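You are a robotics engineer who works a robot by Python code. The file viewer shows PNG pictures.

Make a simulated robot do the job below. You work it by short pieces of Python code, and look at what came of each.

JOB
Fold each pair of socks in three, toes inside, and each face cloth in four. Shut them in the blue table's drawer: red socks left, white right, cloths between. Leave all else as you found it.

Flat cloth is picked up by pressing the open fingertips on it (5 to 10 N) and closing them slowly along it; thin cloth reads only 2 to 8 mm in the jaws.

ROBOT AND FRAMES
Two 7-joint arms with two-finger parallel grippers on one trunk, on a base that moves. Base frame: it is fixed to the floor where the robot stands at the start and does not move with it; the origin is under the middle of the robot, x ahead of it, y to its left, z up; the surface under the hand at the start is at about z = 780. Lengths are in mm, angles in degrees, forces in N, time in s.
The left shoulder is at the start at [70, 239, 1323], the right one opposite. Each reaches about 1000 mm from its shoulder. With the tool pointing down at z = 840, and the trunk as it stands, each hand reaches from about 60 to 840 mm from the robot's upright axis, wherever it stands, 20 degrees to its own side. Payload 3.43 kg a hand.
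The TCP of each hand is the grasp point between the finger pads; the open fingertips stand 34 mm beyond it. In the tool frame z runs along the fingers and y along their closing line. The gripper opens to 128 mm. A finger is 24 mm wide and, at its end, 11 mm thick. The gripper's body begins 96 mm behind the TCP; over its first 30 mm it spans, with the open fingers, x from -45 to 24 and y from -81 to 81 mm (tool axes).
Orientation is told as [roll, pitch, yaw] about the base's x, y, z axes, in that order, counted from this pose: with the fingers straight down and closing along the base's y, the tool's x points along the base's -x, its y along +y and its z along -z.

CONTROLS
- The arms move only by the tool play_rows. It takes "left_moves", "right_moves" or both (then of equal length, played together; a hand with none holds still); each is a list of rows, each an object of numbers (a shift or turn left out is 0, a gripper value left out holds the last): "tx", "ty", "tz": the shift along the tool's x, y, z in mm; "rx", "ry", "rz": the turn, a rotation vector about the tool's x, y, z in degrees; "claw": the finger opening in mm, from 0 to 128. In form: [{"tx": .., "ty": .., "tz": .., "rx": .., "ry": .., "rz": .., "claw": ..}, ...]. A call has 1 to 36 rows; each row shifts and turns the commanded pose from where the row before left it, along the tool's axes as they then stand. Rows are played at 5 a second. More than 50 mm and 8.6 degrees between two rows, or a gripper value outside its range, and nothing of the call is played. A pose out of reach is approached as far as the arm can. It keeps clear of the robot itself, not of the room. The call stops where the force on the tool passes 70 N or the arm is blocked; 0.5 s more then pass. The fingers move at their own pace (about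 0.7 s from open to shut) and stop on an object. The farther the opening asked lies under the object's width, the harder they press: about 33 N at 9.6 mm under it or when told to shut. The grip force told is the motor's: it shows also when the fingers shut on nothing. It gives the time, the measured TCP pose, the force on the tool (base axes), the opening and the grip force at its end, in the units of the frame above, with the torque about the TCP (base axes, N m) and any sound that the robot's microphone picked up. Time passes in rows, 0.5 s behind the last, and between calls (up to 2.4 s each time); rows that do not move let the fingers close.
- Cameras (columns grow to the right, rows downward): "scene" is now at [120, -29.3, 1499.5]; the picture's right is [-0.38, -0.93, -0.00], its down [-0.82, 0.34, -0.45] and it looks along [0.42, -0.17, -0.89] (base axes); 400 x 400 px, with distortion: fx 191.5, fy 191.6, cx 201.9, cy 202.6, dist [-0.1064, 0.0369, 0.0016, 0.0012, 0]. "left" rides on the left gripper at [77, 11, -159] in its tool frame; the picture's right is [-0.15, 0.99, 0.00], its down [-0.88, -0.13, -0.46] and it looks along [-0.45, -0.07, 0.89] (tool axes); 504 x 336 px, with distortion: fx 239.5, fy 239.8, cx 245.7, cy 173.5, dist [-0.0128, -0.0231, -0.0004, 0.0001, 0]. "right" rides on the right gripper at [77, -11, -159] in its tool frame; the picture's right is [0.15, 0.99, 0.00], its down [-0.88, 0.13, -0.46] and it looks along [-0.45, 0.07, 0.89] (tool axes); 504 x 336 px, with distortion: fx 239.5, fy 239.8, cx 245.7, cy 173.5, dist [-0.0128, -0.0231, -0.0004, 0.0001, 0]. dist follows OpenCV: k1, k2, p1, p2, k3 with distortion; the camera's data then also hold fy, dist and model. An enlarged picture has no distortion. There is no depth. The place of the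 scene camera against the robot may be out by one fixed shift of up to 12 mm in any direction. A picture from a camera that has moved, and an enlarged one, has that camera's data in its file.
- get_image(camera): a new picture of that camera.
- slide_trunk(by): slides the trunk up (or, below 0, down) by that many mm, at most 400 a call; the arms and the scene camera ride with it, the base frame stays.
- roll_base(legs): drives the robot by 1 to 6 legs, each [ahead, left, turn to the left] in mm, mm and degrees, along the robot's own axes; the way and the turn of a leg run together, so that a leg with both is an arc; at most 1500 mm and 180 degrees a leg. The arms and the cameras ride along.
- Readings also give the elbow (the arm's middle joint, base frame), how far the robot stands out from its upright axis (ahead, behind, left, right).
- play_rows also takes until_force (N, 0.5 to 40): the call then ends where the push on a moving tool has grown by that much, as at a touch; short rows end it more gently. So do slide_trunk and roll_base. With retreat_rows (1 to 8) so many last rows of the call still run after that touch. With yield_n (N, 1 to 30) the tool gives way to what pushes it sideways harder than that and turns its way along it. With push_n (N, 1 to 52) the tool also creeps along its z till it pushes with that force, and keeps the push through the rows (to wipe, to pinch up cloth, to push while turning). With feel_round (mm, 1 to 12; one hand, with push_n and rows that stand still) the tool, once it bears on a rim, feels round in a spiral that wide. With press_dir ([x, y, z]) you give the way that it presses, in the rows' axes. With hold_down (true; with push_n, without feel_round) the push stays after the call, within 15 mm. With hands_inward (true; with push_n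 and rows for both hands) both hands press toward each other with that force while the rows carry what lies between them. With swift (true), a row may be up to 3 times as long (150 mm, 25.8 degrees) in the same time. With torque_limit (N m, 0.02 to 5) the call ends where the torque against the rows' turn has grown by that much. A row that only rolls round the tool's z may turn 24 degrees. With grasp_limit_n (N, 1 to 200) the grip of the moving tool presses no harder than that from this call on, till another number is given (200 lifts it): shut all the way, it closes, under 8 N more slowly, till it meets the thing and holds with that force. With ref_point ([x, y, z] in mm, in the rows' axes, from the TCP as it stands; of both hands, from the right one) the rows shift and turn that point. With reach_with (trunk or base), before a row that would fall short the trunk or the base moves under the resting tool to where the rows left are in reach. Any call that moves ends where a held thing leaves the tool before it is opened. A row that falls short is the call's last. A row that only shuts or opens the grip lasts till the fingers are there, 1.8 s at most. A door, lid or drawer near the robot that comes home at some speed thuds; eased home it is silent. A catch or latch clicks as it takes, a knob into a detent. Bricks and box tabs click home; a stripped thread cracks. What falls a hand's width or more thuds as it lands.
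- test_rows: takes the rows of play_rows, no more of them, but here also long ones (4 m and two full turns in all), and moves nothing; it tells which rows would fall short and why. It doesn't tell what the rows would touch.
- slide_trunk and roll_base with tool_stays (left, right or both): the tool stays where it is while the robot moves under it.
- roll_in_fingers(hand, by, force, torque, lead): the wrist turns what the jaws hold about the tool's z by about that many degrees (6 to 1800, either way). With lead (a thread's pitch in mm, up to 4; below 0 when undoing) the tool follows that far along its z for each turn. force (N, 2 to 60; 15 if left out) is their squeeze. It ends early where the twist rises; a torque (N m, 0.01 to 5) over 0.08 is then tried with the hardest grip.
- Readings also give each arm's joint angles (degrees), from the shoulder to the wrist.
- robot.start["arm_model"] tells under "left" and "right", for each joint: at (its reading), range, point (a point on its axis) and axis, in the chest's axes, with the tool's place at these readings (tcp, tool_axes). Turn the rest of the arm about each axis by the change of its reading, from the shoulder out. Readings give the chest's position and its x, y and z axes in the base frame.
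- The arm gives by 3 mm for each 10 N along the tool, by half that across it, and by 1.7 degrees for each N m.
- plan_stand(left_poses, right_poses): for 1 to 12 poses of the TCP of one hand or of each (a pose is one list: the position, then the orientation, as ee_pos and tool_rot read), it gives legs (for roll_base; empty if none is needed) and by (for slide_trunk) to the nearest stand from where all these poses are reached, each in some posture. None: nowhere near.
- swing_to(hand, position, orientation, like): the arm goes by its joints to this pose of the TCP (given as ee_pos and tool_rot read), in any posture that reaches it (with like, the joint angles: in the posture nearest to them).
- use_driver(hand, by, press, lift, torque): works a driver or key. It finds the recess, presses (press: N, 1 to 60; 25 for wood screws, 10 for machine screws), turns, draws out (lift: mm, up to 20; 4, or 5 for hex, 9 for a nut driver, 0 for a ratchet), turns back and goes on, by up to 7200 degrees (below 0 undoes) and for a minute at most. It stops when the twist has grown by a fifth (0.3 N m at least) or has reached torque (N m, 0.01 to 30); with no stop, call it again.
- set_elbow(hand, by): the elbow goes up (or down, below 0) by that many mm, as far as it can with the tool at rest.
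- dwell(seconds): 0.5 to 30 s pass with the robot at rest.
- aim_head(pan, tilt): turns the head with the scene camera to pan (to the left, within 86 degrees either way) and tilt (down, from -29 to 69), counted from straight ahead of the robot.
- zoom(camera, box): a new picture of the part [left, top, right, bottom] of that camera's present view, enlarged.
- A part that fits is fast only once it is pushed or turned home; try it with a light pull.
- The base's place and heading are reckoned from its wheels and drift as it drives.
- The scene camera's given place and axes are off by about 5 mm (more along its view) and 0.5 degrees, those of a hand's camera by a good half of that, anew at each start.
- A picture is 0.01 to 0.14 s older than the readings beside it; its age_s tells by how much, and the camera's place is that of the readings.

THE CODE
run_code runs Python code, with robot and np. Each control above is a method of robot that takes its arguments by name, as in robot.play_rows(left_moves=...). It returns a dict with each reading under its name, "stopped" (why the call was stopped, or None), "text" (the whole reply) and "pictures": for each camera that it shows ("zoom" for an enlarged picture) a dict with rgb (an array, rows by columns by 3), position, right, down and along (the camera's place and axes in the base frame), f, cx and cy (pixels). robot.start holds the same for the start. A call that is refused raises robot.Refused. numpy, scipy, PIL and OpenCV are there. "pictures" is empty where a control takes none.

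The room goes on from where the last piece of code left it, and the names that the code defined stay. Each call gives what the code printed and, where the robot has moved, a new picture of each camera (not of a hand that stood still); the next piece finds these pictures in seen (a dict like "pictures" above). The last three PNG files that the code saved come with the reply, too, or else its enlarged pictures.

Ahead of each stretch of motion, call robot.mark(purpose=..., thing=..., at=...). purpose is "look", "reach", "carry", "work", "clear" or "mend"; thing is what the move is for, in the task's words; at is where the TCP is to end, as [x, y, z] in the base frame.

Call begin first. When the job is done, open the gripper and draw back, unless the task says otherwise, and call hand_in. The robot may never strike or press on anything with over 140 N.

Request:
begin()

```text
The code runs in /workdir/runs/start0.
clock: 0.0
left_ee_pos: [601.6, 24.3, 865.3]
left_tool_rot: [0.0, 0.1, -0.1]
left_force: [0.0, 0.0, 0.0]
left_ft_torque: [0.0, 0.0, 0.0]
left_gripper_width: 128.0
left_finger_force: 0.0
left_joint angles: [34.3, -2.9, -31.0, 85.1, 16.4, -115.4, 35.0]
left_elbow: [333.0, 201.0, 986.0]
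right_ee_pos: [379.2, -359.2, 916.4]
right_tool_rot: [0.1, 0.0, 0.1]
right_force: [0.0, 0.0, 0.0]
right_ft_torque: [0.0, 0.0, 0.0]
right_gripper_width: 128.0
right_finger_force: 0.0
right_joint angles: [21.7, 65.9, -41.9, 134.0, -118.5, 93.1, -123.8]
right_elbow: [165.0, -622.0, 1152.0]
trunk travel left (down, up): [-804.0, 136.0]
robot x, y, heading: [0.4, -1.0, 0.1]
stands out: [660.0, 300.0, 300.0, 710.0]
chest position: [4.2, -2.4, 1323.1]
chest axes: [[1.0, 0.0, -0.0031], [0.0, 1.0, 0.0018], [0.0031, -0.0018, 1.0]]
head pan, tilt: [-22.2, 62.8]
at 0 s; pictures: scene, right, left
```

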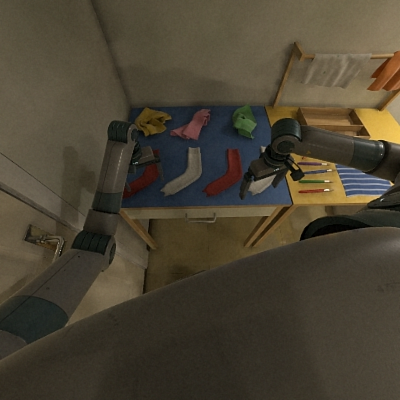

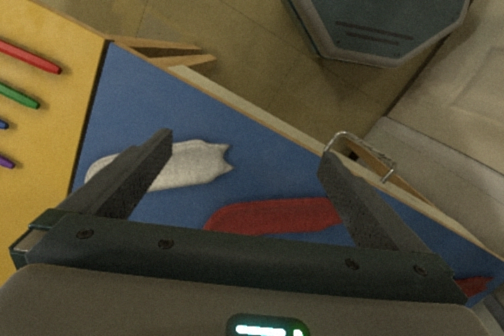

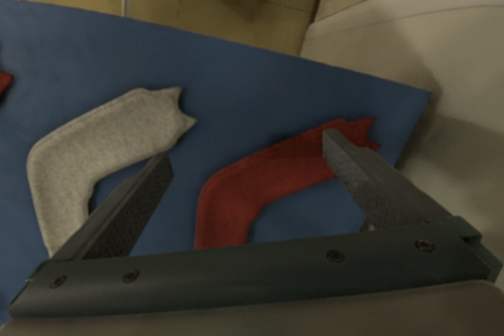

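```python
print(robot.start.keys())
for k,v in robot.start['pictures'].items():
    print(k,{a:(b if a!='rgb' else b.shape) for a,b in v.items()})
print(robot.start['arm_model'])
z=robot.zoom(camera='scene',box=[110,85,310,255])
print(z['text'])
z2=robot.zoom(camera='scene',box=[120,95,200,175])
z3=robot.zoom(camera='scene',box=[190,95,280,185])
```

```text
dict_keys(['stopped', 'text', 'clock', 'left_ee_pos', 'left_tool_rot', 'left_force', 'left_ft_torque', 'left_gripper_width', 'left_finger_force', 'left_joint angles', 'left_elbow', 'right_ee_pos', 'right_tool_rot', 'right_force', 'right_ft_torque', 'right_gripper_width', 'right_finger_force', 'right_joint angles', 'right_elbow', 'trunk travel left (down, up)', 'robot x, y, heading', 'stands out', 'chest position', 'chest axes', 'head pan, tilt', 'pictures', 'arm_model'])
scene {'position': array([ 120. ,  -29.3, 1499.5]), 'right': array([-3.779e-01, -9.258e-01, -5.000e-04]), 'down': array([-0.8248,  0.3369, -0.4542]), 'along': array([ 0.4207, -0.1713, -0.8909]), 'f': 191.5, 'cx': 201.9, 'cy': 202.6, 'fy': 191.6, 'dist': array([-0.1064,  0.0369,  0.0016,  0.0012,  0.    ]), 'model': 'radial', 'age_s': 0.101, 'rgb': (400, 400, 3)}
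right {'position': array([ 302.2, -370.9, 1076.2]), 'right': array([-0.1486,  0.9889,  0.0017]), 'down': array([0.8806, 0.1315, 0.4553]), 'along': array([ 0.45  ,  0.0692, -0.8904]), 'f': 239.5, 'cx': 245.7, 'cy': 173.5, 'fy': 239.8, 'dist': array([-0.0128, -0.0231, -0.0004,  0.0001,  0.    ]), 'model': 'radial', 'age_s': 0.101, 'rgb': (336, 504, 3)}
left {'position': array([ 524.7,   36.7, 1024.6]), 'right': array([ 1.467e-01,  9.891e-01, -3.000e-04]), 'down': array([ 0.8811, -0.1306,  0.4547]), 'along': array([ 0.4497, -0.067 , -0.8907]), 'f': 239.5, 'cx': 245.7, 'cy': 173.5, 'fy': 239.8, 'dist': array([-0.0128, -0.0231, -0.0004,  0.0001,  0.    ]), 'model': 'radial', 'age_s': 0.104, 'rgb': (336, 504, 3)}
{'left': {'at': [34.25, -2.93, -31.04, 85.14, 16.4, -115.44, 34.96], 'range': [[-66.0, 170.0], [-23.0, 147.0], [-147.0, 147.0], [2.0, 144.0], [-164.0, 164.0], [-115.0, 115.0], [-172.0, 172.0]], 'point': [[65.8, 165.7, 0.3], [65.8, 241.8, 0.1], [138.4, 235.0, -105.7], [330.3, 202.5, -336.2], [426.2, 146.6, -317.4], [594.9, 28.3, -217.8], [595.2, 28.1, -272.8]], 'axis': [[0.0, -1.0, 0.0018], [0.8248, 0.001, 0.5654], [-0.5647, 0.0526, 0.8236], [-0.4501, -0.8562, -0.2539], [-0.7372, 0.5166, -0.4355], [-0.574, -0.8188, 0.0003], [-0.0052, 0.004, 1.0]], 'slides': [False, False, False, False, False, False, False], 'tcp': [596.1, 27.4, -453.7], 'tool_axes': [[-1.0, 0.0013, -0.0052], [0.0013, 1.0, -0.004], [0.0052, -0.004, -1.0]]}, 'right': {'at': [21.73, 65.91, -41.86, 134.04, -118.5, 93.09, -123.81], 'range': [[-66.0, 170.0], [-23.0, 147.0], [-147.0, 147.0], [2.0, 144.0], [-164.0, 164.0], [-115.0, 115.0], [-172.0, 172.0]], 'point': [[65.8, -160.9, 0.9], [65.8, -237.1, 1.0], [85.4, -354.5, -47.5], [161.0, -619.6, -169.9], [245.2, -545.4, -179.3], [372.0, -355.3, -166.7], [372.3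, -355.4, -221.7]], 'axis': [[0.0, -1.0, 0.0018], [-0.9278, -0.0007, -0.3731], [0.1523, -0.9136, -0.377], [0.3654, -0.3024, 0.8804], [0.5543, 0.8305, 0.0552], [-0.8316, 0.5554, -0.0062], [0.0058, -0.0024, -1.0]], 'slides': [False, False, False, False, False, False, False], 'tcp': [373.4, -355.9, -402.7], 'tool_axes': [[-1.0, -0.0013, -0.0058], [-0.0013, 1.0, -0.0024], [0.0058, -0.0024, -1.0]]}}
1.88 times; it has an f, cx and cy of its own
at 0 s; pictures: 002_zoom.png, 003_zoom.png, 004_zoom.png
```

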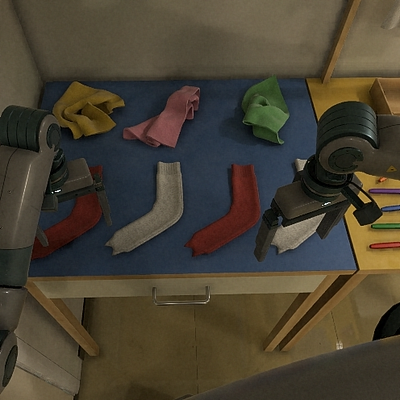

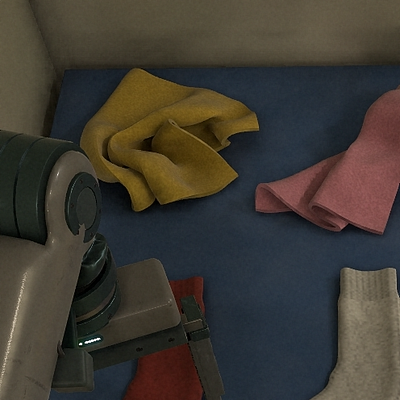

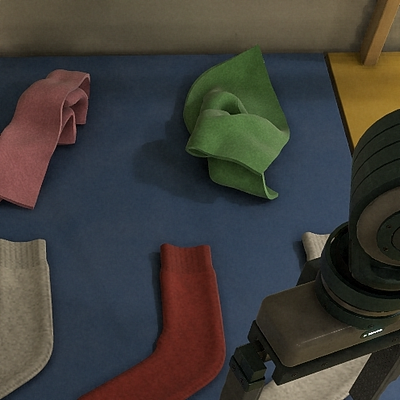

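```python
import time, cv2
from PIL import Image, ImageDraw
from scipy.spatial.transform import Rotation as Rot
def ray(c,u,v):
    f=c['f'];fy=c.get('fy',f)
    if c.get('dist') is not None and np.any(c.get('dist')):
        K=np.array([[f,0,c['cx']],[0,fy,c['cy']],[0,0,1.]])
        x,y=cv2.undistortPointsIter(np.array([[[u,v]]],float),K,np.array(c['dist'],float),None,None,(3,50,1e-9))[0,0]
    else: x=(u-c['cx'])/f;y=(v-c['cy'])/fy
    d=np.array(c['right'])*x+np.array(c['down'])*y+np.array(c['along'])
    return d/np.linalg.norm(d)
def hit(c,u,v,z=780):
    d=ray(c,u,v);p=np.array(c['position'],float)
    return p+d*(z-p[2])/d[2]
def proj(c,P):
    P=np.asarray(P,float);q=P-np.array(c['position'])
    Z=q@np.array(c['along']);x=q@np.array(c['right'])/Z;y=q@np.array(c['down'])/Z
    if c.get('dist') is not None and np.any(c.get('dist')):
        k1,k2,p1,p2,k3=c['dist'];r2=x*x+y*y;s=1+k1*r2+k2*r2**2+k3*r2**3
        x,y=x*s+2*p1*x*y+p2*(r2+2*x*x),y*s+p1*(r2+2*y*y)+2*p2*x*y
        x=np.where(r2>3.5,1e3,x)
    x=np.where(Z<=0,1e3,x)
    return np.stack([x*c['f']+c['cx'],y*c.get('fy',c['f'])+c['cy']],-1)
c=z['pictures']['zoom']
print({a:(b if a!='rgb' else b.shape) for a,b in c.items()})
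for n,(u,v) in dict(BL=(44,81),BR=(305,78),FR=(357,271),F2=(30,277),h1=(154,302),h2=(209,302)).items(): print(n,hit(c,u,v).round())
S=robot.start['pictures']
for n,(u,v) in dict(FL=(432,92),F=(0,1),L=(396,165)).items(): print(n,hit(S['left'],u,v).round())
for n,(u,v) in dict(FR=(106,41),F=(503,262),R=(70,195)).items(): print(n,hit(S['right'],u,v).round())
for k in S: Image.fromarray(S[k]['rgb']).resize((S[k]['rgb'].shape[1]*2,S[k]['rgb'].shape[0]*2),Image.LANCZOS).save(f's_{k}.png')
```

```text
{'position': array([ 120. ,  -29.3, 1499.5]), 'right': array([-3.779e-01, -9.258e-01, -5.000e-04]), 'down': array([-0.8248,  0.3369, -0.4542]), 'along': array([ 0.4207, -0.1713, -0.8909]), 'f': 359.9, 'cx': 183.7, 'cy': 267.0, 'age_s': 0.101, 'rgb': (400, 400, 3)}
BL [1210.  -14.  780.]
BR [ 921. -757.  780.]
FR [ 304. -522.  780.]
F2 [565. 157. 780.]
h1 [406. -77. 780.]
h2 [ 362. -186.  780.]
FL [585. 215. 780.]
F [ 439. -179.  780.]
L [663. 189. 780.]
FR [ 313. -524.  780.]
F [565. 159. 780.]
R [ 526. -599.  780.]
at 0 s; pictures: s_scene.png, s_right.png, s_left.png
```

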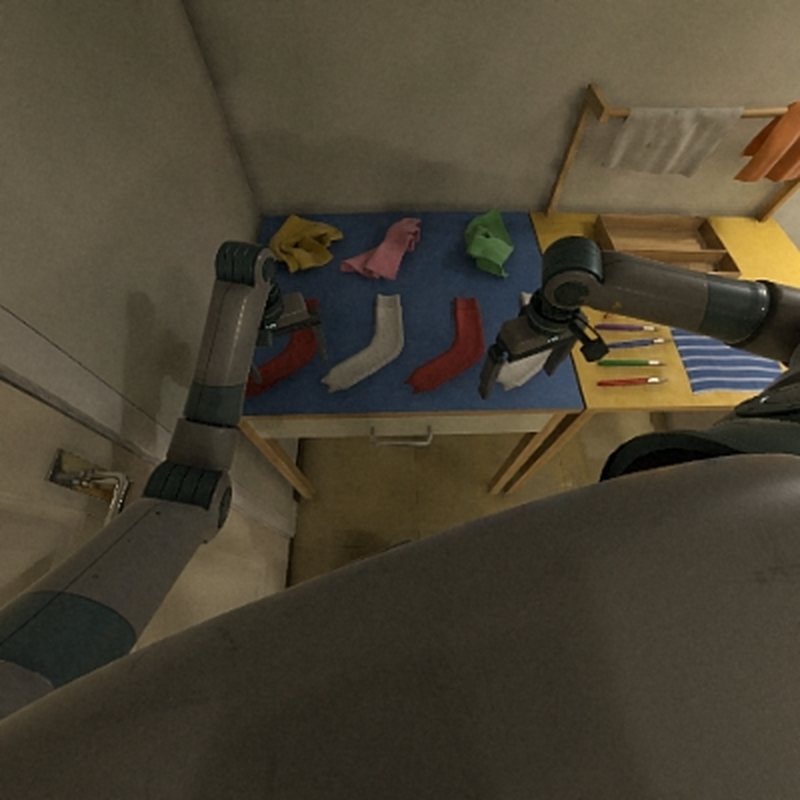

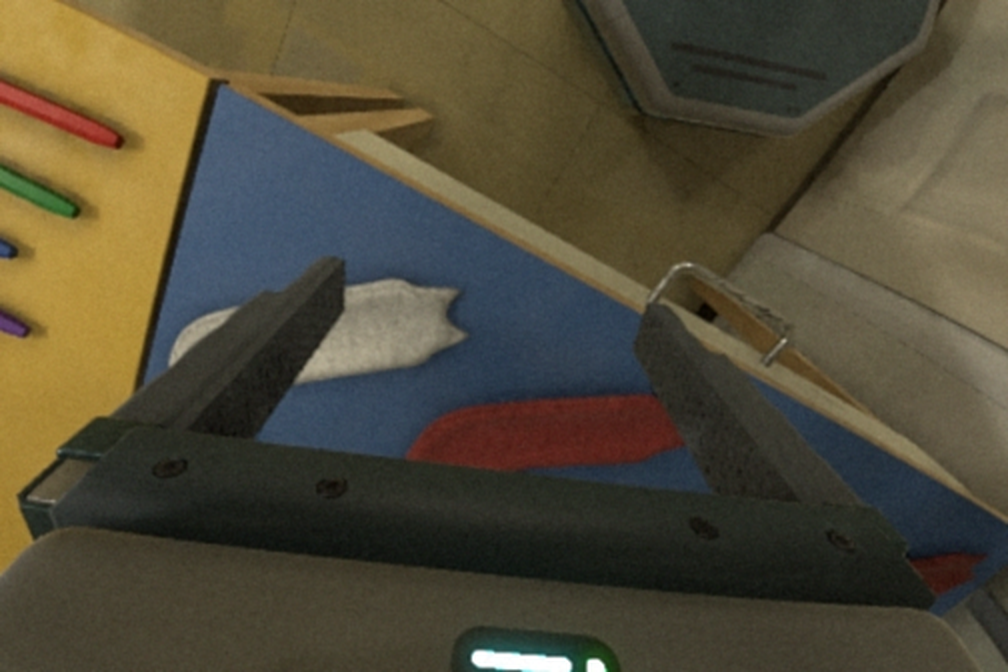

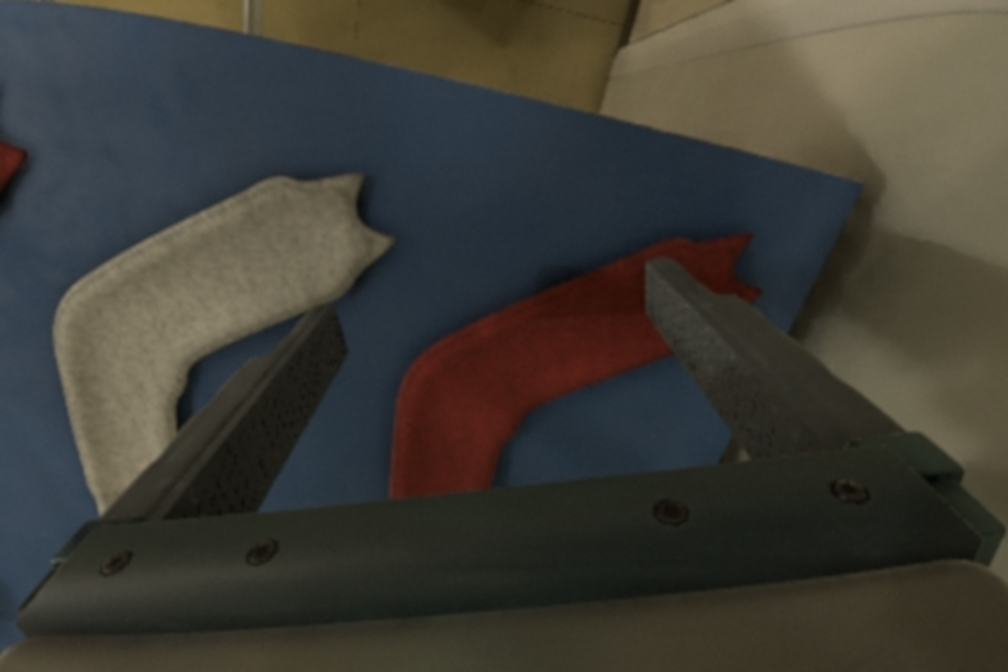

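```python
TH=np.radians(-21.0);O=np.array([449.,-155.])
def setframe(th,o):
    global TH,O,U,V
    TH=th;O=np.array(o,float);U=np.array([np.cos(TH),np.sin(TH),0]);V=np.array([-np.sin(TH),np.cos(TH),0])
setframe(TH,O)
def B(u,v,z):
    u,v,z=np.broadcast_arrays(np.asarray(u,float),np.asarray(v,float),np.asarray(z,float))
    return np.array([O[0],O[1],0])+u[...,None]*U+v[...,None]*V+z[...,None]*np.array([0,0,1.])
def T(p):
    q=np.asarray(p,float)-np.array([O[0],O[1],0]);return np.stack([q@U,q@V,q[...,2]],-1)
def tiles(cam,P,zf=6):
    c0=robot.get_image(camera=cam)['pictures'][cam]
    H,W=c0['rgb'].shape[:2]
    px=proj(c0,P.reshape(-1,3));ok=(px[:,0]>=0)&(px[:,0]<W)&(px[:,1]>=0)&(px[:,1]<H);px=px[ok]
    lo=np.maximum(px.min(0)-2,0);hi=np.minimum(px.max(0)+2,[W,H]);s=np.array([W,H])/zf
    n=np.maximum(np.ceil((hi-lo-s)/(s*.85)).astype(int)+1,1);out=[]
    for i in range(n[0]):
        for j in range(n[1]):
            a=np.array([lo[0]+(hi[0]-lo[0]-s[0])*(i/(n[0]-1) if n[0]>1 else .5),lo[1]+(hi[1]-lo[1]-s[1])*(j/(n[1]-1) if n[1]>1 else .5)])
            a=np.clip(a,0,np.array([W,H])-s)
            if not np.any(np.all((px>=a)&(px<=a+s),1)): continue
            out.append(robot.zoom(camera=cam,box=[float(a[0]),float(a[1]),float(a[0]+s[0]),float(a[1]+s[1])])['pictures']['zoom'])
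    return out,c0
def render(cs,P):
    acc=np.zeros(P.shape[:2]+(3,));w=np.zeros(P.shape[:2])
    for c in cs:
        px=proj(c,P).astype(np.float32);H,W=c['rgb'].shape[:2]
        ww=np.clip(np.minimum(np.minimum(px[...,0],W-1-px[...,0]),np.minimum(px[...,1],H-1-px[...,1])),0,30)
        im=cv2.remap(c['rgb'],px[...,0],px[...,1],cv2.INTER_CUBIC).astype(float)
        acc+=im*ww[...,None];w+=ww
    return (acc/np.maximum(w,1e-6)[...,None]).clip(0,255)
def ortho(name,u0,u1,v0,v1,z=783,s=1.0,cam='scene',cs=None,zf=6,grid=50,gam=0.7,marks=()):
    us=np.arange(u1,u0,-1/s);vs=np.arange(v1,v0,-1/s)
    P=B(us[:,None],vs[None,:],z)
    if cs is None: cs,_=tiles(cam,P[::10,::10],zf)
    raw=render(cs,P)
    im=Image.fromarray((255*(raw/255)**gam).astype(np.uint8));d=ImageDraw.Draw(im,'RGBA')
    if grid:
        for u in range(int(np.ceil(u0/grid))*grid,int(u1)+1,grid):
            y=(u1-u)*s;d.line([0,y,im.width,y],fill=(255,255,255,45));d.text((2,y),str(u),fill=(255,255,0,255))
        for v in range(int(np.ceil(v0/grid))*grid,int(v1)+1,grid):
            x=(v1-v)*s;d.line([x,0,x,im.height],fill=(255,255,255,45));d.text((x+2,2),str(v),fill=(255,255,0,255))
    for m in marks:
        x=(v1-m[1])*s;y=(u1-m[0])*s;d.ellipse([x-3,y-3,x+3,y+3],outline=(0,255,255,255))
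    im.save(name+'.png');return cs,raw
t=time.time()
cs0,raw=ortho('top',-80,720,-470,470,s=1.3)
print(len(cs0),time.time()-t)
ortho('topL',-80,400,-470,470,s=1.0,cs=[S['left']]);ortho('topR',-80,400,-470,470,s=1.0,cs=[S['right']]);
```

```text
12 5.187561273574829
at 0 s; pictures: top.png, topL.png, topR.png
```

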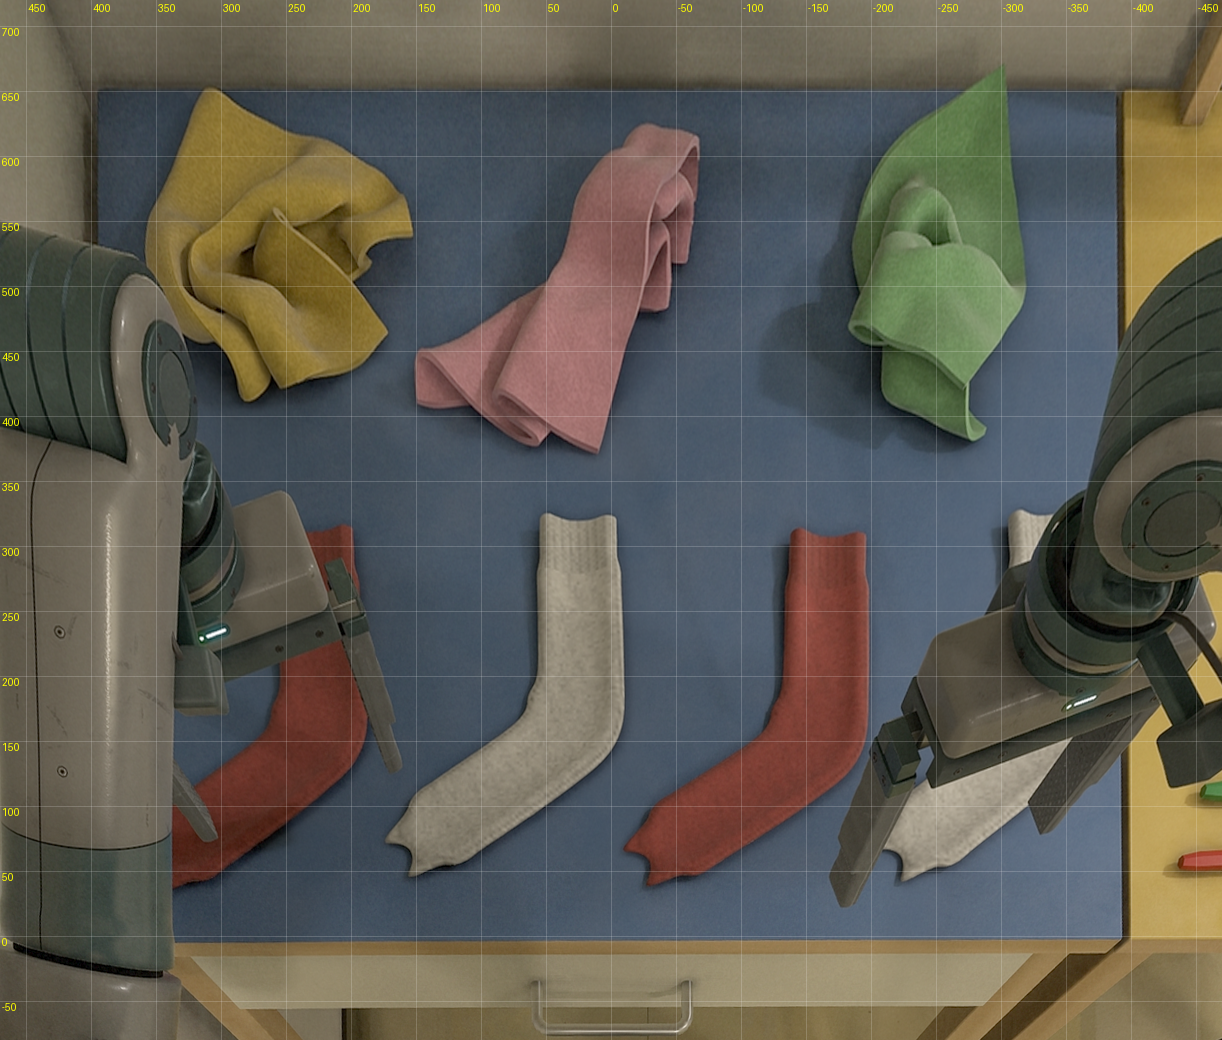

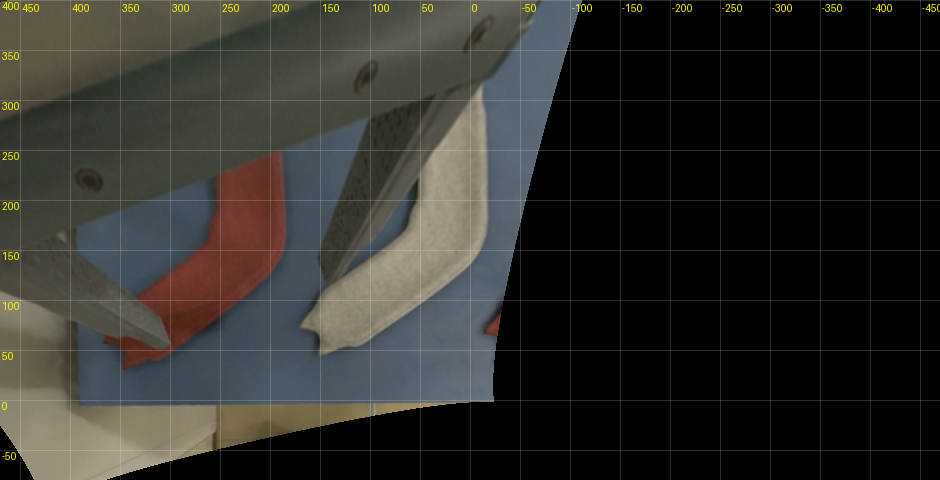

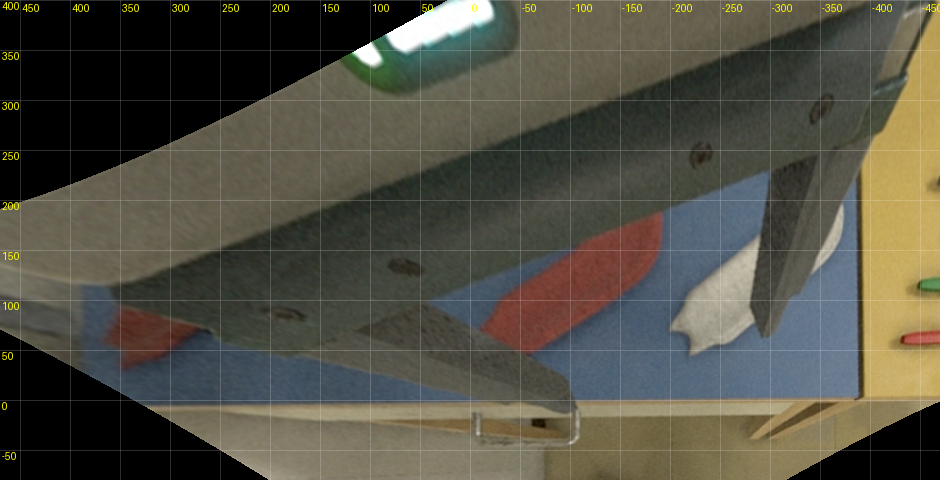

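```python
for n,(a,b,c_,d) in dict(y=(380,690,110,420),p=(350,660,-110,200),g=(360,690,-410,-100)).items():
    ortho('c_'+n,a,b,c_,d,z=790,s=3,gam=.6)
```

```text
at 0 s; pictures: c_y.png, c_p.png, c_g.png
```

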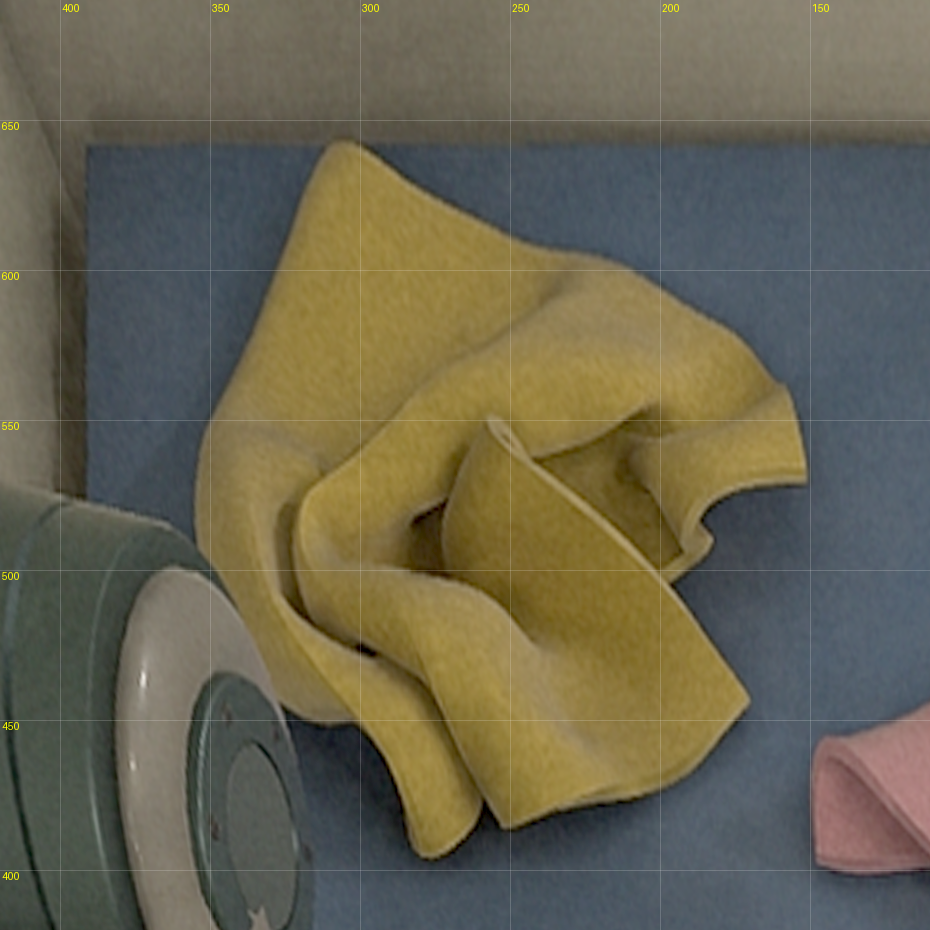

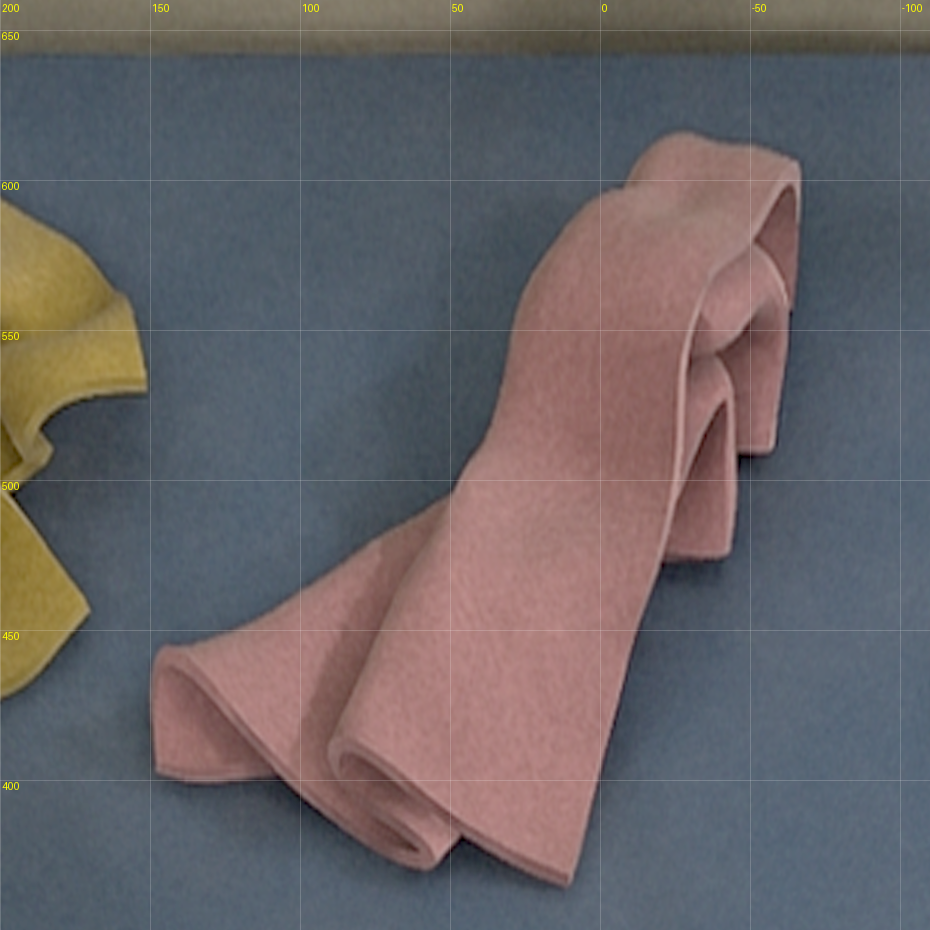

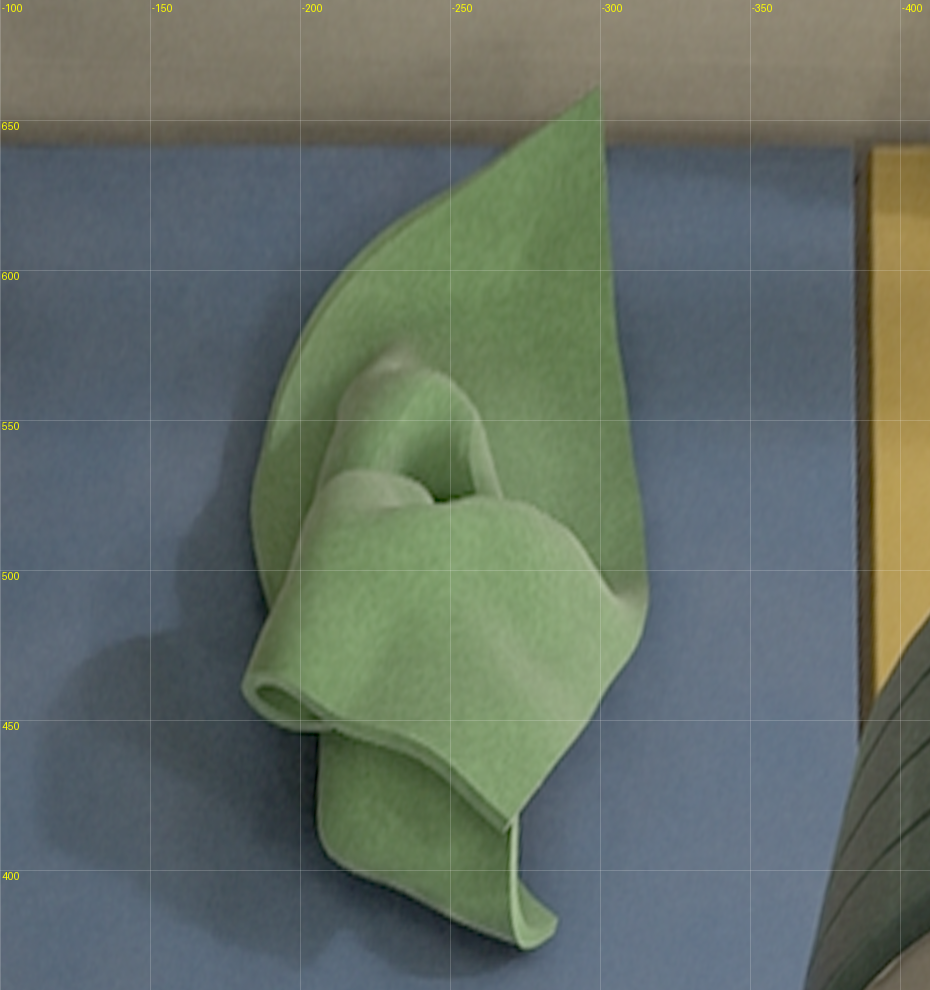

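```python
def tri(obs):
    A=np.zeros((3,3));b=np.zeros(3)
    for c,u,v in obs:
        d=ray(c,u,v);M=np.eye(3)-np.outer(d,d);A+=M;b+=M@np.array(c['position'])
    p=np.linalg.solve(A,b)
    return p,[float(np.linalg.norm(np.cross(p-np.array(c['position']),ray(c,u,v)))) for c,u,v in obs]
def hitv(c,x,y,v):
    d=ray(c,x,y);p=np.array(c['position']);return T(p+d*(v-T(p)[1])/(d@V))
def hitu(c,x,y,u):
    d=ray(c,x,y);p=np.array(c['position']);return T(p+d*(u-T(p)[0])/(d@U))
sc=S['scene']
print('cam',T(sc['position']))
print('door handle',hitv(sc,35,235,410).round(),hitv(sc,62,240,350).round())
print('floor wall',T(hit(sc,150,250,0)).round(),T(hit(sc,144,292,0)).round(),T(hit(S['left'],318,0,0)).round(),T(hit(S['left'],300,55,0)).round(),T(hit(S['right'],390,115,0)).round(),T(hit(S['right'],455,45,0)).round())
print('wall corner',hitu(sc,92,0,660).round(),hitu(sc,128,100,660).round())
zh=robot.zoom(camera='scene',box=[168,185,234,251])['pictures']['zoom']
zr=robot.zoom(camera='right',box=[305,115,431,199])['pictures']['zoom']
zb=robot.zoom(camera='right',box=[252,0,504,168])['pictures']['zoom']
print(robot.test_rows(left_moves=[dict(tx=-20,ty=150)])['text'])
```

```text
cam [-3.52194812e+02 -5.51995790e-01  1.49950000e+03]
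door handle [-214.  410. 1070.] [-221.  350. 1050.]
floor wall [  1. 403.   0.] [-308.  421.    0.] [-218.  420.    0.] [-33. 412.   0.] [-162.  441.    0.] [-521.  476.    0.]
wall corner [ 660.  402. 1250.] [660. 404. 831.]
every row is in reach
at 0 s; pictures: scene, 025_zoom.png, 026_zoom.png, 027_zoom.png
```

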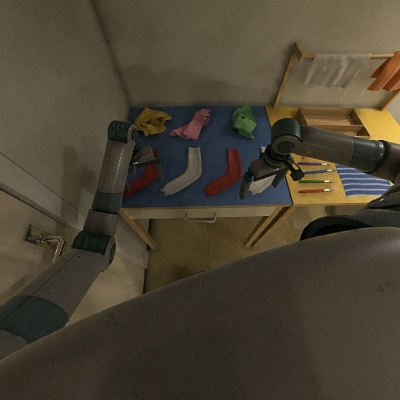

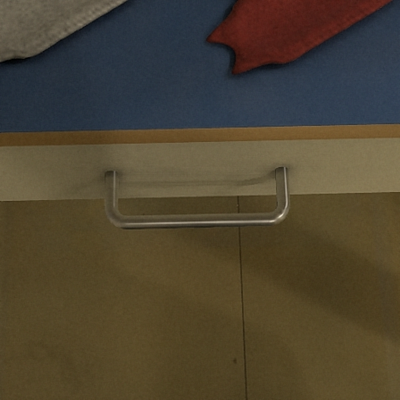

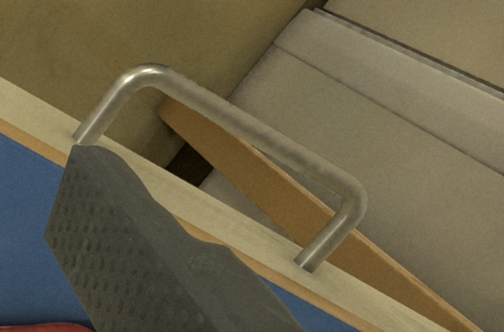

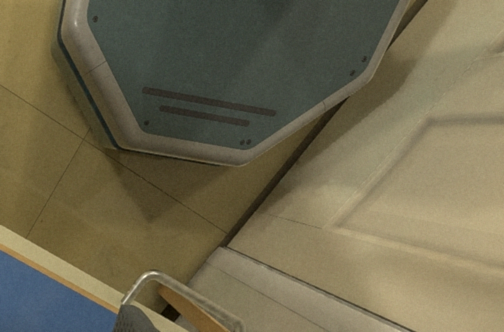

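```python
for n,a,b in [('Lroot',(110,172),(304,266)),('Rroot',(281,169),(81,139)),('Lbend',(114,221),(358,193)),('Rbend',(281,217),(139,75))]:
    p,e=tri([(zh,*a),(zr,*b)]);print(n,T(p).round(1),np.round(e,1))
print('front top/bottom',hitu(zh,200,141,0).round(),hitu(zh,200,196,0).round(),hitu(zh,200,128,-2).round())
# table height check from toe spikes
p,e=tri([(zh,205,41),(S['left'],13,78)]);print(T(p).round(1),e)
p,e=tri([(z['pictures']['zoom'],357,271),(S['right'],106,41)]);print(T(p).round(1),e)
AM=robot.start['arm_model']
def fk(h,q,chest=None):
    m=AM[h];R=np.eye(3);t=np.zeros(3);pts=[]
    for i in range(7):
        p=np.array(m['point'][i]);pts.append(R@p+t)
        Ri=Rot.from_rotvec(np.array(m['axis'][i])*np.radians(q[i]-m['at'][i])).as_matrix()
        t=t+R@(p-Ri@p);R=R@Ri
    pts.append(R@np.array(m['tcp'])+t);Rt=R@np.array(m['tool_axes']).T
    pts=np.array(pts)
    if chest is not None:
        pts=pts@chest[1].T+chest[0];Rt=chest[1]@Rt
    return pts,Rt
for h in AM:
    pts,Rt=fk(h,AM[h]['at']);print(h,np.linalg.norm(pts[3]-pts[1]),np.linalg.norm(pts[5]-pts[3]),np.linalg.norm(pts[7]-pts[5]))
    pts,Rt=fk(h,[0]*7);print(pts.round(),Rt.round(2))
    pts,Rt=fk(h,[0,0,0,2,0,0,0]);print(np.linalg.norm(pts[5]-pts[1]))
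print(robot.start['text'])
```

```text
Lroot [  0.8  64.9 701.1] [0.3 0.3]
Rroot [  1.2 -64.6 701.1] [0.9 0.9]
Lbend [-38.1  61.4 698.4] [0. 0.]
Rbend [-35.1 -61.8 699.4] [3. 3.]
front top/bottom [  0.  -4. 754.] [ -0.  -3. 652.] [ -2.  -4. 780.]
[ 66.8  -9.2 785.6] [2.1172980789178553, 2.1172980789179974]
[  12.3 -410.1  747.4] [1.747399711296916, 1.747399711297016]
left 429.65384904595004 338.1972205681176 235.90476892169855
[[   66.   166.     0.]
 [   66.   242.     0.]
 [   66.   242.  -128.]
 [  100.   241.  -428.]
 [   67.   241.  -536.]
 [   68.   240.  -765.]
 [   68.   240.  -820.]
 [   69.   240. -1001.]] [[-1.  0.  0.]
 [ 0.  1. -0.]
 [-0. -0. -1.]]
766.0516458246875
right 429.6232070081876 338.2095947781494 236.0049152030525
[[   66.  -161.     1.]
 [   66.  -237.     1.]
 [   66.  -237.  -128.]
 [  100.  -238.  -427.]
 [   67.  -238.  -535.]
 [   68.  -239.  -764.]
 [   68.  -239.  -819.]
 [   69.  -239. -1000.]] [[-1. -0.  0.]
 [-0.  1. -0.]
 [-0. -0. -1.]]
766.0341210646045
clock: 0.0
left_ee_pos: [601.6, 24.3, 865.3]
left_tool_rot: [0.0, 0.1, -0.1]
left_force: [0.0, 0.0, 0.0]
left_ft_torque: [0.0, 0.0, 0.0]
left_gripper_width: 128.0
left_finger_force: 0.0
left_joint angles: [34.3, -2.9, -31.0, 85.1, 16.4, -115.4, 35.0]
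left_elbow: [333.0, 201.0, 986.0]
right_ee_pos: [379.2, -359.2, 916.4]
right_tool_rot: [0.1, 0.0, 0.1]
right_force: [0.0, 0.0, 0.0]
right_ft_torque: [0.0, 0.0, 0.0]
right_gripper_width: 128.0
right_finger_force: 0.0
right_joint angles: [21.7, 65.9, -41.9, 134.0, -118.5, 93.1, -123.8]
right_elbow: [165.0, -622.0, 1152.0]
trunk travel left (down, up): [-804.0, 136.0]
robot x, y, heading: [0.4, -1.0, 0.1]
stands out: [660.0, 300.0, 300.0, 710.0]
chest position: [4.2, -2.4, 1323.1]
chest axes: [[1.0, 0.0, -0.0031], [0.0, 1.0, 0.0018], [0.0031, -0.0018, 1.0]]
head pan, tilt: [-22.2, 62.8]
at 0 s; pictures: none, as the robot has not moved
```

```python
from scipy.optimize import least_squares
R0=np.diag([-1.,1,-1])
def Rz(a): return Rot.from_euler('z',a,degrees=True).as_matrix()
def RT(yaw,tilt=0,roll=0):
    # table-frame yaw; tilt>0: fingers point forward (away from camera side); roll>0: fingers point to the tool's +y
    return Rz(np.degrees(TH)+yaw)@Rot.from_euler('y',-tilt,degrees=True).as_matrix()@Rot.from_euler('x',roll,degrees=True).as_matrix()@R0
def rpy2R(r): return Rot.from_euler('xyz',r,degrees=True).as_matrix()@R0
def R2rpy(R): return Rot.from_matrix(R@R0.T).as_euler('xyz',degrees=True)
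last=dict(robot.start)
def pose(h): return np.array(last[h+'_ee_pos'],float),rpy2R(last[h+'_tool_rot'])
def tip(h):
    p,R=pose(h);return T(p+R[:,2]*34)
def chest_now(): return (np.array(last['chest position'],float),np.array(last['chest axes'],float).T)
def chest_at(u,v,hd,z=1323): return (B(u,v,z),Rz(np.degrees(TH)+hd))
def ik(h,p,R,q0,chest,w=0.02,ev=None):
    rg=np.array(AM[h]['range']);q0=np.clip(q0,rg[:,0]+.1,rg[:,1]-.1)
    def f(q):
        pts,Rt=fk(h,q,chest);r=[pts[7]-p,Rot.from_matrix(Rt@R.T).as_rotvec()*300,w*(q-q0)]
        if ev is not None: r.append([0.02*(T(pts[3])[1]-ev)])
        return np.concatenate(r)
    s=least_squares(f,q0,bounds=(rg[:,0],rg[:,1]),max_nfev=60)
    return s.x,np.linalg.norm(s.fun[:6]),T(fk(h,s.x,chest)[0])
def tcp(u,v,z,R): return B(u,v,z)-R[:,2]*34
for st in [(-375,-76,21),(-360,-110,21),(-340,-110,10),(-300,-100,0)]:
    ch=chest_at(*st);print(st)
    for h,P,R in [('left',(70,325,780),RT(90)),('left',(70,-50,780),RT(90)),('left',(70,-240,780),RT(90)),('right',(290,230,780),RT(30,15)),('right',(300,-335,780),RT(0))]:
        q,e,pts=ik(h,tcp(*P,R),R,np.array(AM[h]['at']),ch)
        print('  ',h,P,q.round(),round(e,1),pts[3].round())
```

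```text
(-375, -76, 21)
   left (70, 325, 780) [  21.    7.  -12.   96.   12. -115.   83.] 0.0 [-245.  279.  937.]
   left (70, -50, 780) [  11.  -23.  -36.   91.  -13. -113.  104.] 0.0 [-241.   36.  949.]
   left (70, -240, 780) [ 46. -23. -90.  70.  46. -90. 161.] 14.7 [ -70.   88. 1061.]
   right (290, 230, 780) [  54.   -2.  -64.   53. -143.   75. -140.] 0.0 [  87. -109. 1083.]
   right (300, -335, 780) [  29.   55.  -41.   88. -120.   83. -138.] 0.0 [  34. -536. 1107.]
(-360, -110, 21)
   left (70, 325, 780) [  20.    9.   -9.   96.   12. -115.   80.] 0.0 [-242.  260.  937.]
   left (70, -50, 780) [   7.  -23.  -31.   96.  -17. -114.   97.] 0.0 [-247.   -4.  942.]
   left (70, -240, 780) [  29.  -23.  -70.   74.   21. -104.  145.] 0.0 [-131.   27.  996.]
   right (290, 230, 780) [  55.   -7.  -65.   47. -144.   73. -139.] 0.0 [  88. -108. 1093.]
   right (300, -335, 780) [  29.   53.  -43.   92. -122.   85. -133.] 0.0 [  51. -559. 1097.]
(-340, -110, 10)
   left (70, 325, 780) [   9.   22.   -3.  108.   24. -115.   90.] 0.0 [-248.  309.  935.]
   left (70, -50, 780) [   1.  -23.  -20.  108.  -24. -115.   91.] 0.4 [-247.  -29.  934.]
   left (70, -240, 780) [  13.  -23.  -48.   86.   -5. -112.  130.] 0.0 [-176.  -29.  954.]
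   right (290, 230, 780) [  58.  -23.  -74.   30. -137.   65. -145.] 0.1 [  57.  -82. 1131.]
   right (300, -335, 780) [  38.   40.  -49.   88. -126.   90. -137.] 0.0 [  38. -547. 1070.]
(-300, -100, 0)
   left (70, 325, 780) [  -7.   24.   12.  120.   28. -115.   92.] 0.0 [-248.  323.  934.]
   left (70, -50, 780) [  -7.  -23.  -14.  119.  -27. -115.   90.] 2.1 [-248.  -34.  931.]
   left (70, -240, 780) [   4.  -23.  -40.   97.  -17. -114.  126.] 0.0 [-184.  -45.  940.]
   right (290, 230, 780) [  58.  -23.  -90.   46. -131.   65. -135.] 27.6 [  90. -140. 1123.]
   right (300, -335, 780) [  42.   32.  -54.   88. -129.   92. -138.] 0.0 [  32. -542. 1056.]
at 0 s; pictures: none, as the robot has not moved
```

```python
from scipy.interpolate import PchipInterpolator
from scipy.spatial.transform import Slerp
def upd(r):
    last.update({k:v for k,v in r.items() if k!='pictures'});return r
def status():
    for h in ('left','right'):
        print(h,'tip',tip(h).round(1),'w',last[h+'_gripper_width'],'gf',last[h+'_finger_force'],'F',last[h+'_force'],'q',np.round(last[h+'_joint angles']).astype(int).tolist(),'elb',T(last[h+'_elbow']).round())
    print('clock',last['clock'],'stopped',last['stopped'])
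CLAW={'left':128.,'right':128.}
def plan(W,step=38,ang=7.5,ease=True,start=None,n=None):
    # W: {hand:[(tip uvz, R or None, claw or None),...]}; same count for both hands
    K={}
    for h,ws in W.items():
        if start and h in start: p,R,c=start[h]
        else: p,R,c=tip(h),pose(h)[1],CLAW[h]
        Ps=[np.array(p,float)];Rs=[R];Cs=[c]
        for w in ws:
            w=tuple(w)+(None,)*(3-len(w))
            Ps.append(Ps[-1] if w[0] is None else np.array(w[0],float));Rs.append(Rs[-1] if w[1] is None else w[1]);Cs.append(Cs[-1] if w[2] is None else w[2])
        K[h]=(np.array(Ps),Rot.from_matrix(np.array(Rs)),np.array(Cs,float))
    cost=np.max([np.maximum(np.linalg.norm(np.diff(P,axis=0),axis=1)/step,np.degrees((R[:-1].inv()*R[1:]).magnitude())/ang) for P,R,C in K.values()],axis=0)
    s=np.r_[0,np.cumsum(np.maximum(cost,.3))]
    N=n or int(np.ceil(s[-1]+(1.2 if ease else 0)))
    while True:
        w=np.ones(N)
        if ease and N>=3: w[0]=.6;w[-1]=.4
        if ease and N>=6: w[-2]=.8
        ss=np.r_[0,np.cumsum(w)];ss=np.clip(ss/ss[-1]*s[-1],0,s[-1]);out={};ok=True;ps={}
        for h,(P,R,C) in K.items():
            Pi=PchipInterpolator(s,P)(ss);Ri=Slerp(s,R)(ss).as_matrix();Ci=np.interp(ss,s,C)
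            X=B(Pi[:,0],Pi[:,1],Pi[:,2])-Ri[:,:,2]*34;rows=[]
            for i in range(N):
                t=Ri[i].T@(X[i+1]-X[i]);rv=np.degrees(Rot.from_matrix(Ri[i].T@Ri[i+1]).as_rotvec())
                if np.linalg.norm(t)>49 or np.linalg.norm(rv)>8.5: ok=False
                row=dict(tx=t[0],ty=t[1],tz=t[2],rx=rv[0],ry=rv[1],rz=rv[2])
                if abs(Ci[i+1]-Ci[i])>1e-6: row['claw']=Ci[i+1]
                rows.append({k:round(float(x),3) for k,x in row.items()})
            out[h]=rows;ps[h]=(X,Ri,Ci)
        if ok: return out,ps
        N+=1
def simulate(ps,every=3):
    ch=chest_now()
    for h,(X,Ri,Ci) in ps.items():
        q=np.array(last[h+'_joint angles'],float);mx=0;ev=-1e9;ez=1e9
        for i in range(1,len(X)):
            q,e,pts=ik(h,X[i],Ri[i],q,ch);mx=max(mx,e);ev=max(ev,pts[3][1]);ez=min(ez,pts[3][2])
        print(' sim',h,'err',round(mx,1),'max elbow v',round(ev),'min z',round(ez),'q',q.round().astype(int).tolist())
def test(W,**k):
    rows,ps=plan(W,**k);n=len(next(iter(rows.values())));print('rows',n);simulate(ps)
    if n>36: rows,_=plan(W,**k);rows={h:r[:36] for h,r in rows.items()}
    print(robot.test_rows(**{h+'_moves':r for h,r in rows.items()})['text'].split('\nat ')[0])
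def play(rows,**kw):
    n=len(next(iter(rows.values())))
    for a in range(0,n,36):
        r=upd(robot.play_rows(**{h+'_moves':x[a:a+36] for h,x in rows.items()},**kw))
        for h,x in rows.items():
            for y in x[a:a+36]:
                if 'claw' in y: CLAW[h]=y['claw']
        extra=[l for l in r['text'].split('\n') if not any(l.startswith(k) for k in ('left_','right_','clock','trunk','robot x','stands','chest','head','at '))]
        if extra: print(extra)
        if r['stopped']: break
    return r
def go(W,step=38,ang=7.5,ease=True,n=None,**kw):
    rows,ps=plan(W,step,ang,ease,n=n);return play(rows,**kw)
def mark(p,thing,at): robot.mark(purpose=p,thing=thing,at=[float(x) for x in B(at[0],at[1],at[2]+34)])
mark('reach','red socks',(203,128,831))
r=upd(robot.roll_base(legs=[[83,-132,0]]));print(r['text']);status()
cs1,raw1=ortho('top',-80,720,-470,470,s=1.3)
```

```text
clock: 2.1
left_ee_pos: [684.5, -106.0, 865.6]
left_tool_rot: [0.0, 0.1, 0.0]
left_force: [-0.6, 0.0, 0.0]
left_ft_torque: [0.01, -0.12, 0.01]
left_gripper_width: 128.0
left_finger_force: 0.1
left_joint angles: [34.3, -2.9, -31.0, 85.1, 16.4, -115.5, 34.9]
left_elbow: [417.0, 70.0, 986.0]
right_ee_pos: [462.0, -489.8, 917.0]
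right_tool_rot: [0.1, 0.1, 0.1]
right_force: [-0.2, -0.1, 0.0]
right_ft_torque: [0.01, -0.03, 0.0]
right_gripper_width: 128.0
right_finger_force: 0.1
right_joint angles: [21.7, 65.9, -41.8, 134.1, -118.4, 93.1, -123.8]
right_elbow: [248.0, -753.0, 1152.0]
trunk travel left (down, up): [-804.0, 136.0]
robot x, y, heading: [86.9, -133.2, 0.1]
stands out: [660.0, 300.0, 300.0, 710.0]
chest position: [87.0, -133.1, 1323.1]
chest axes: [[1.0, 0.0004, -0.0029], [-0.0004, 1.0, 0.0014], [0.0029, -0.0014, 1.0]]
head pan, tilt: [-22.2, 62.8]
left tip [202.2 130.1 831.6] w 128.0 gf 0.1 F [-0.6, 0.0, 0.0] q [34, -3, -31, 85, 16, -116, 35] elb [-111.  199.  986.]
right tip [ 132.  -307.9  883. ] w 128.0 gf 0.1 F [-0.2, -0.1, 0.0] q [22, 66, -42, 134, -118, 93, -124] elb [  27. -630. 1152.]
clock 2.1 stopped None
at 2 s; pictures: scene, right, left, top.png
```

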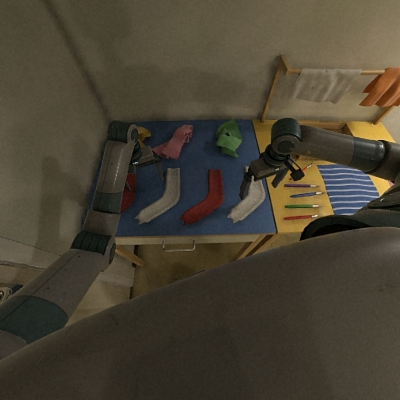

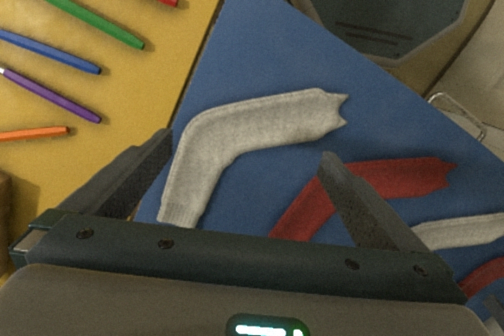

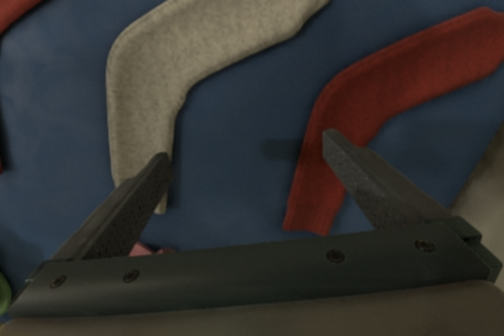

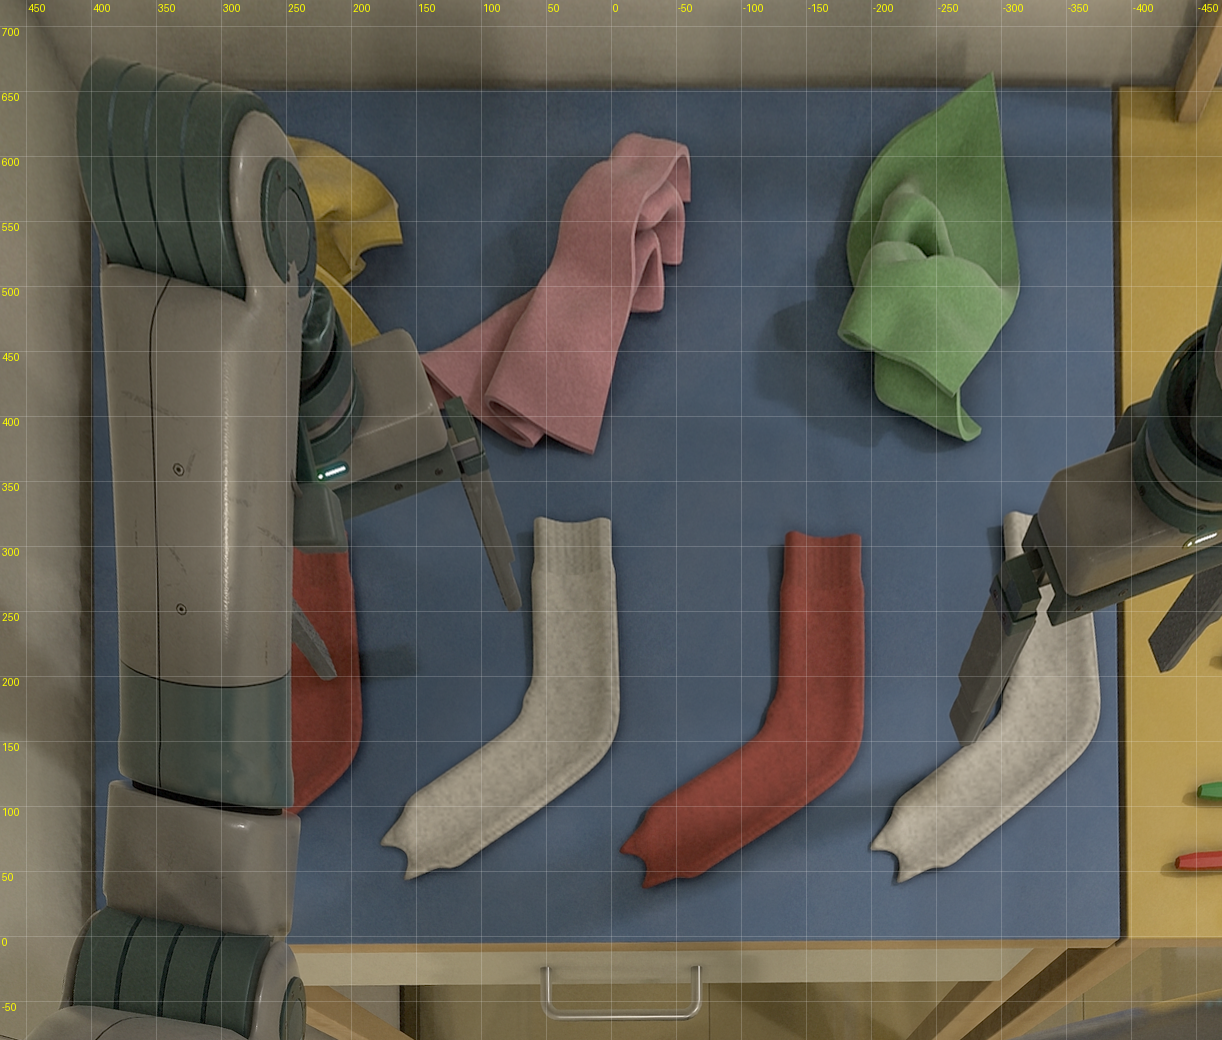

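```python
ortho('topL',0,380,-50,420,s=2.0,cam='left',zf=2)
ortho('topR',0,380,-420,50,s=2.0,cam='right',zf=2)
RL_=RT(35,15);RR_=RT(-90,-15)
test({'left':[((75,300,835),RT(30,10),60),((66,322,797),RL_,40)],'right':[((280,170,850),RT(-85,-12),50),((283,230,797),RR_,40)]})
```

```text
rows 18
 sim left err 0.0 max elbow v 354 min z 955 q [16, 26, -27, 113, 21, -102, 47]
 sim right err 0.0 max elbow v -112 min z 1033 q [49, -8, -39, 50, -148, 82, -35]
every row is in reach
at 2 s; pictures: scene, topL.png, topR.png
```

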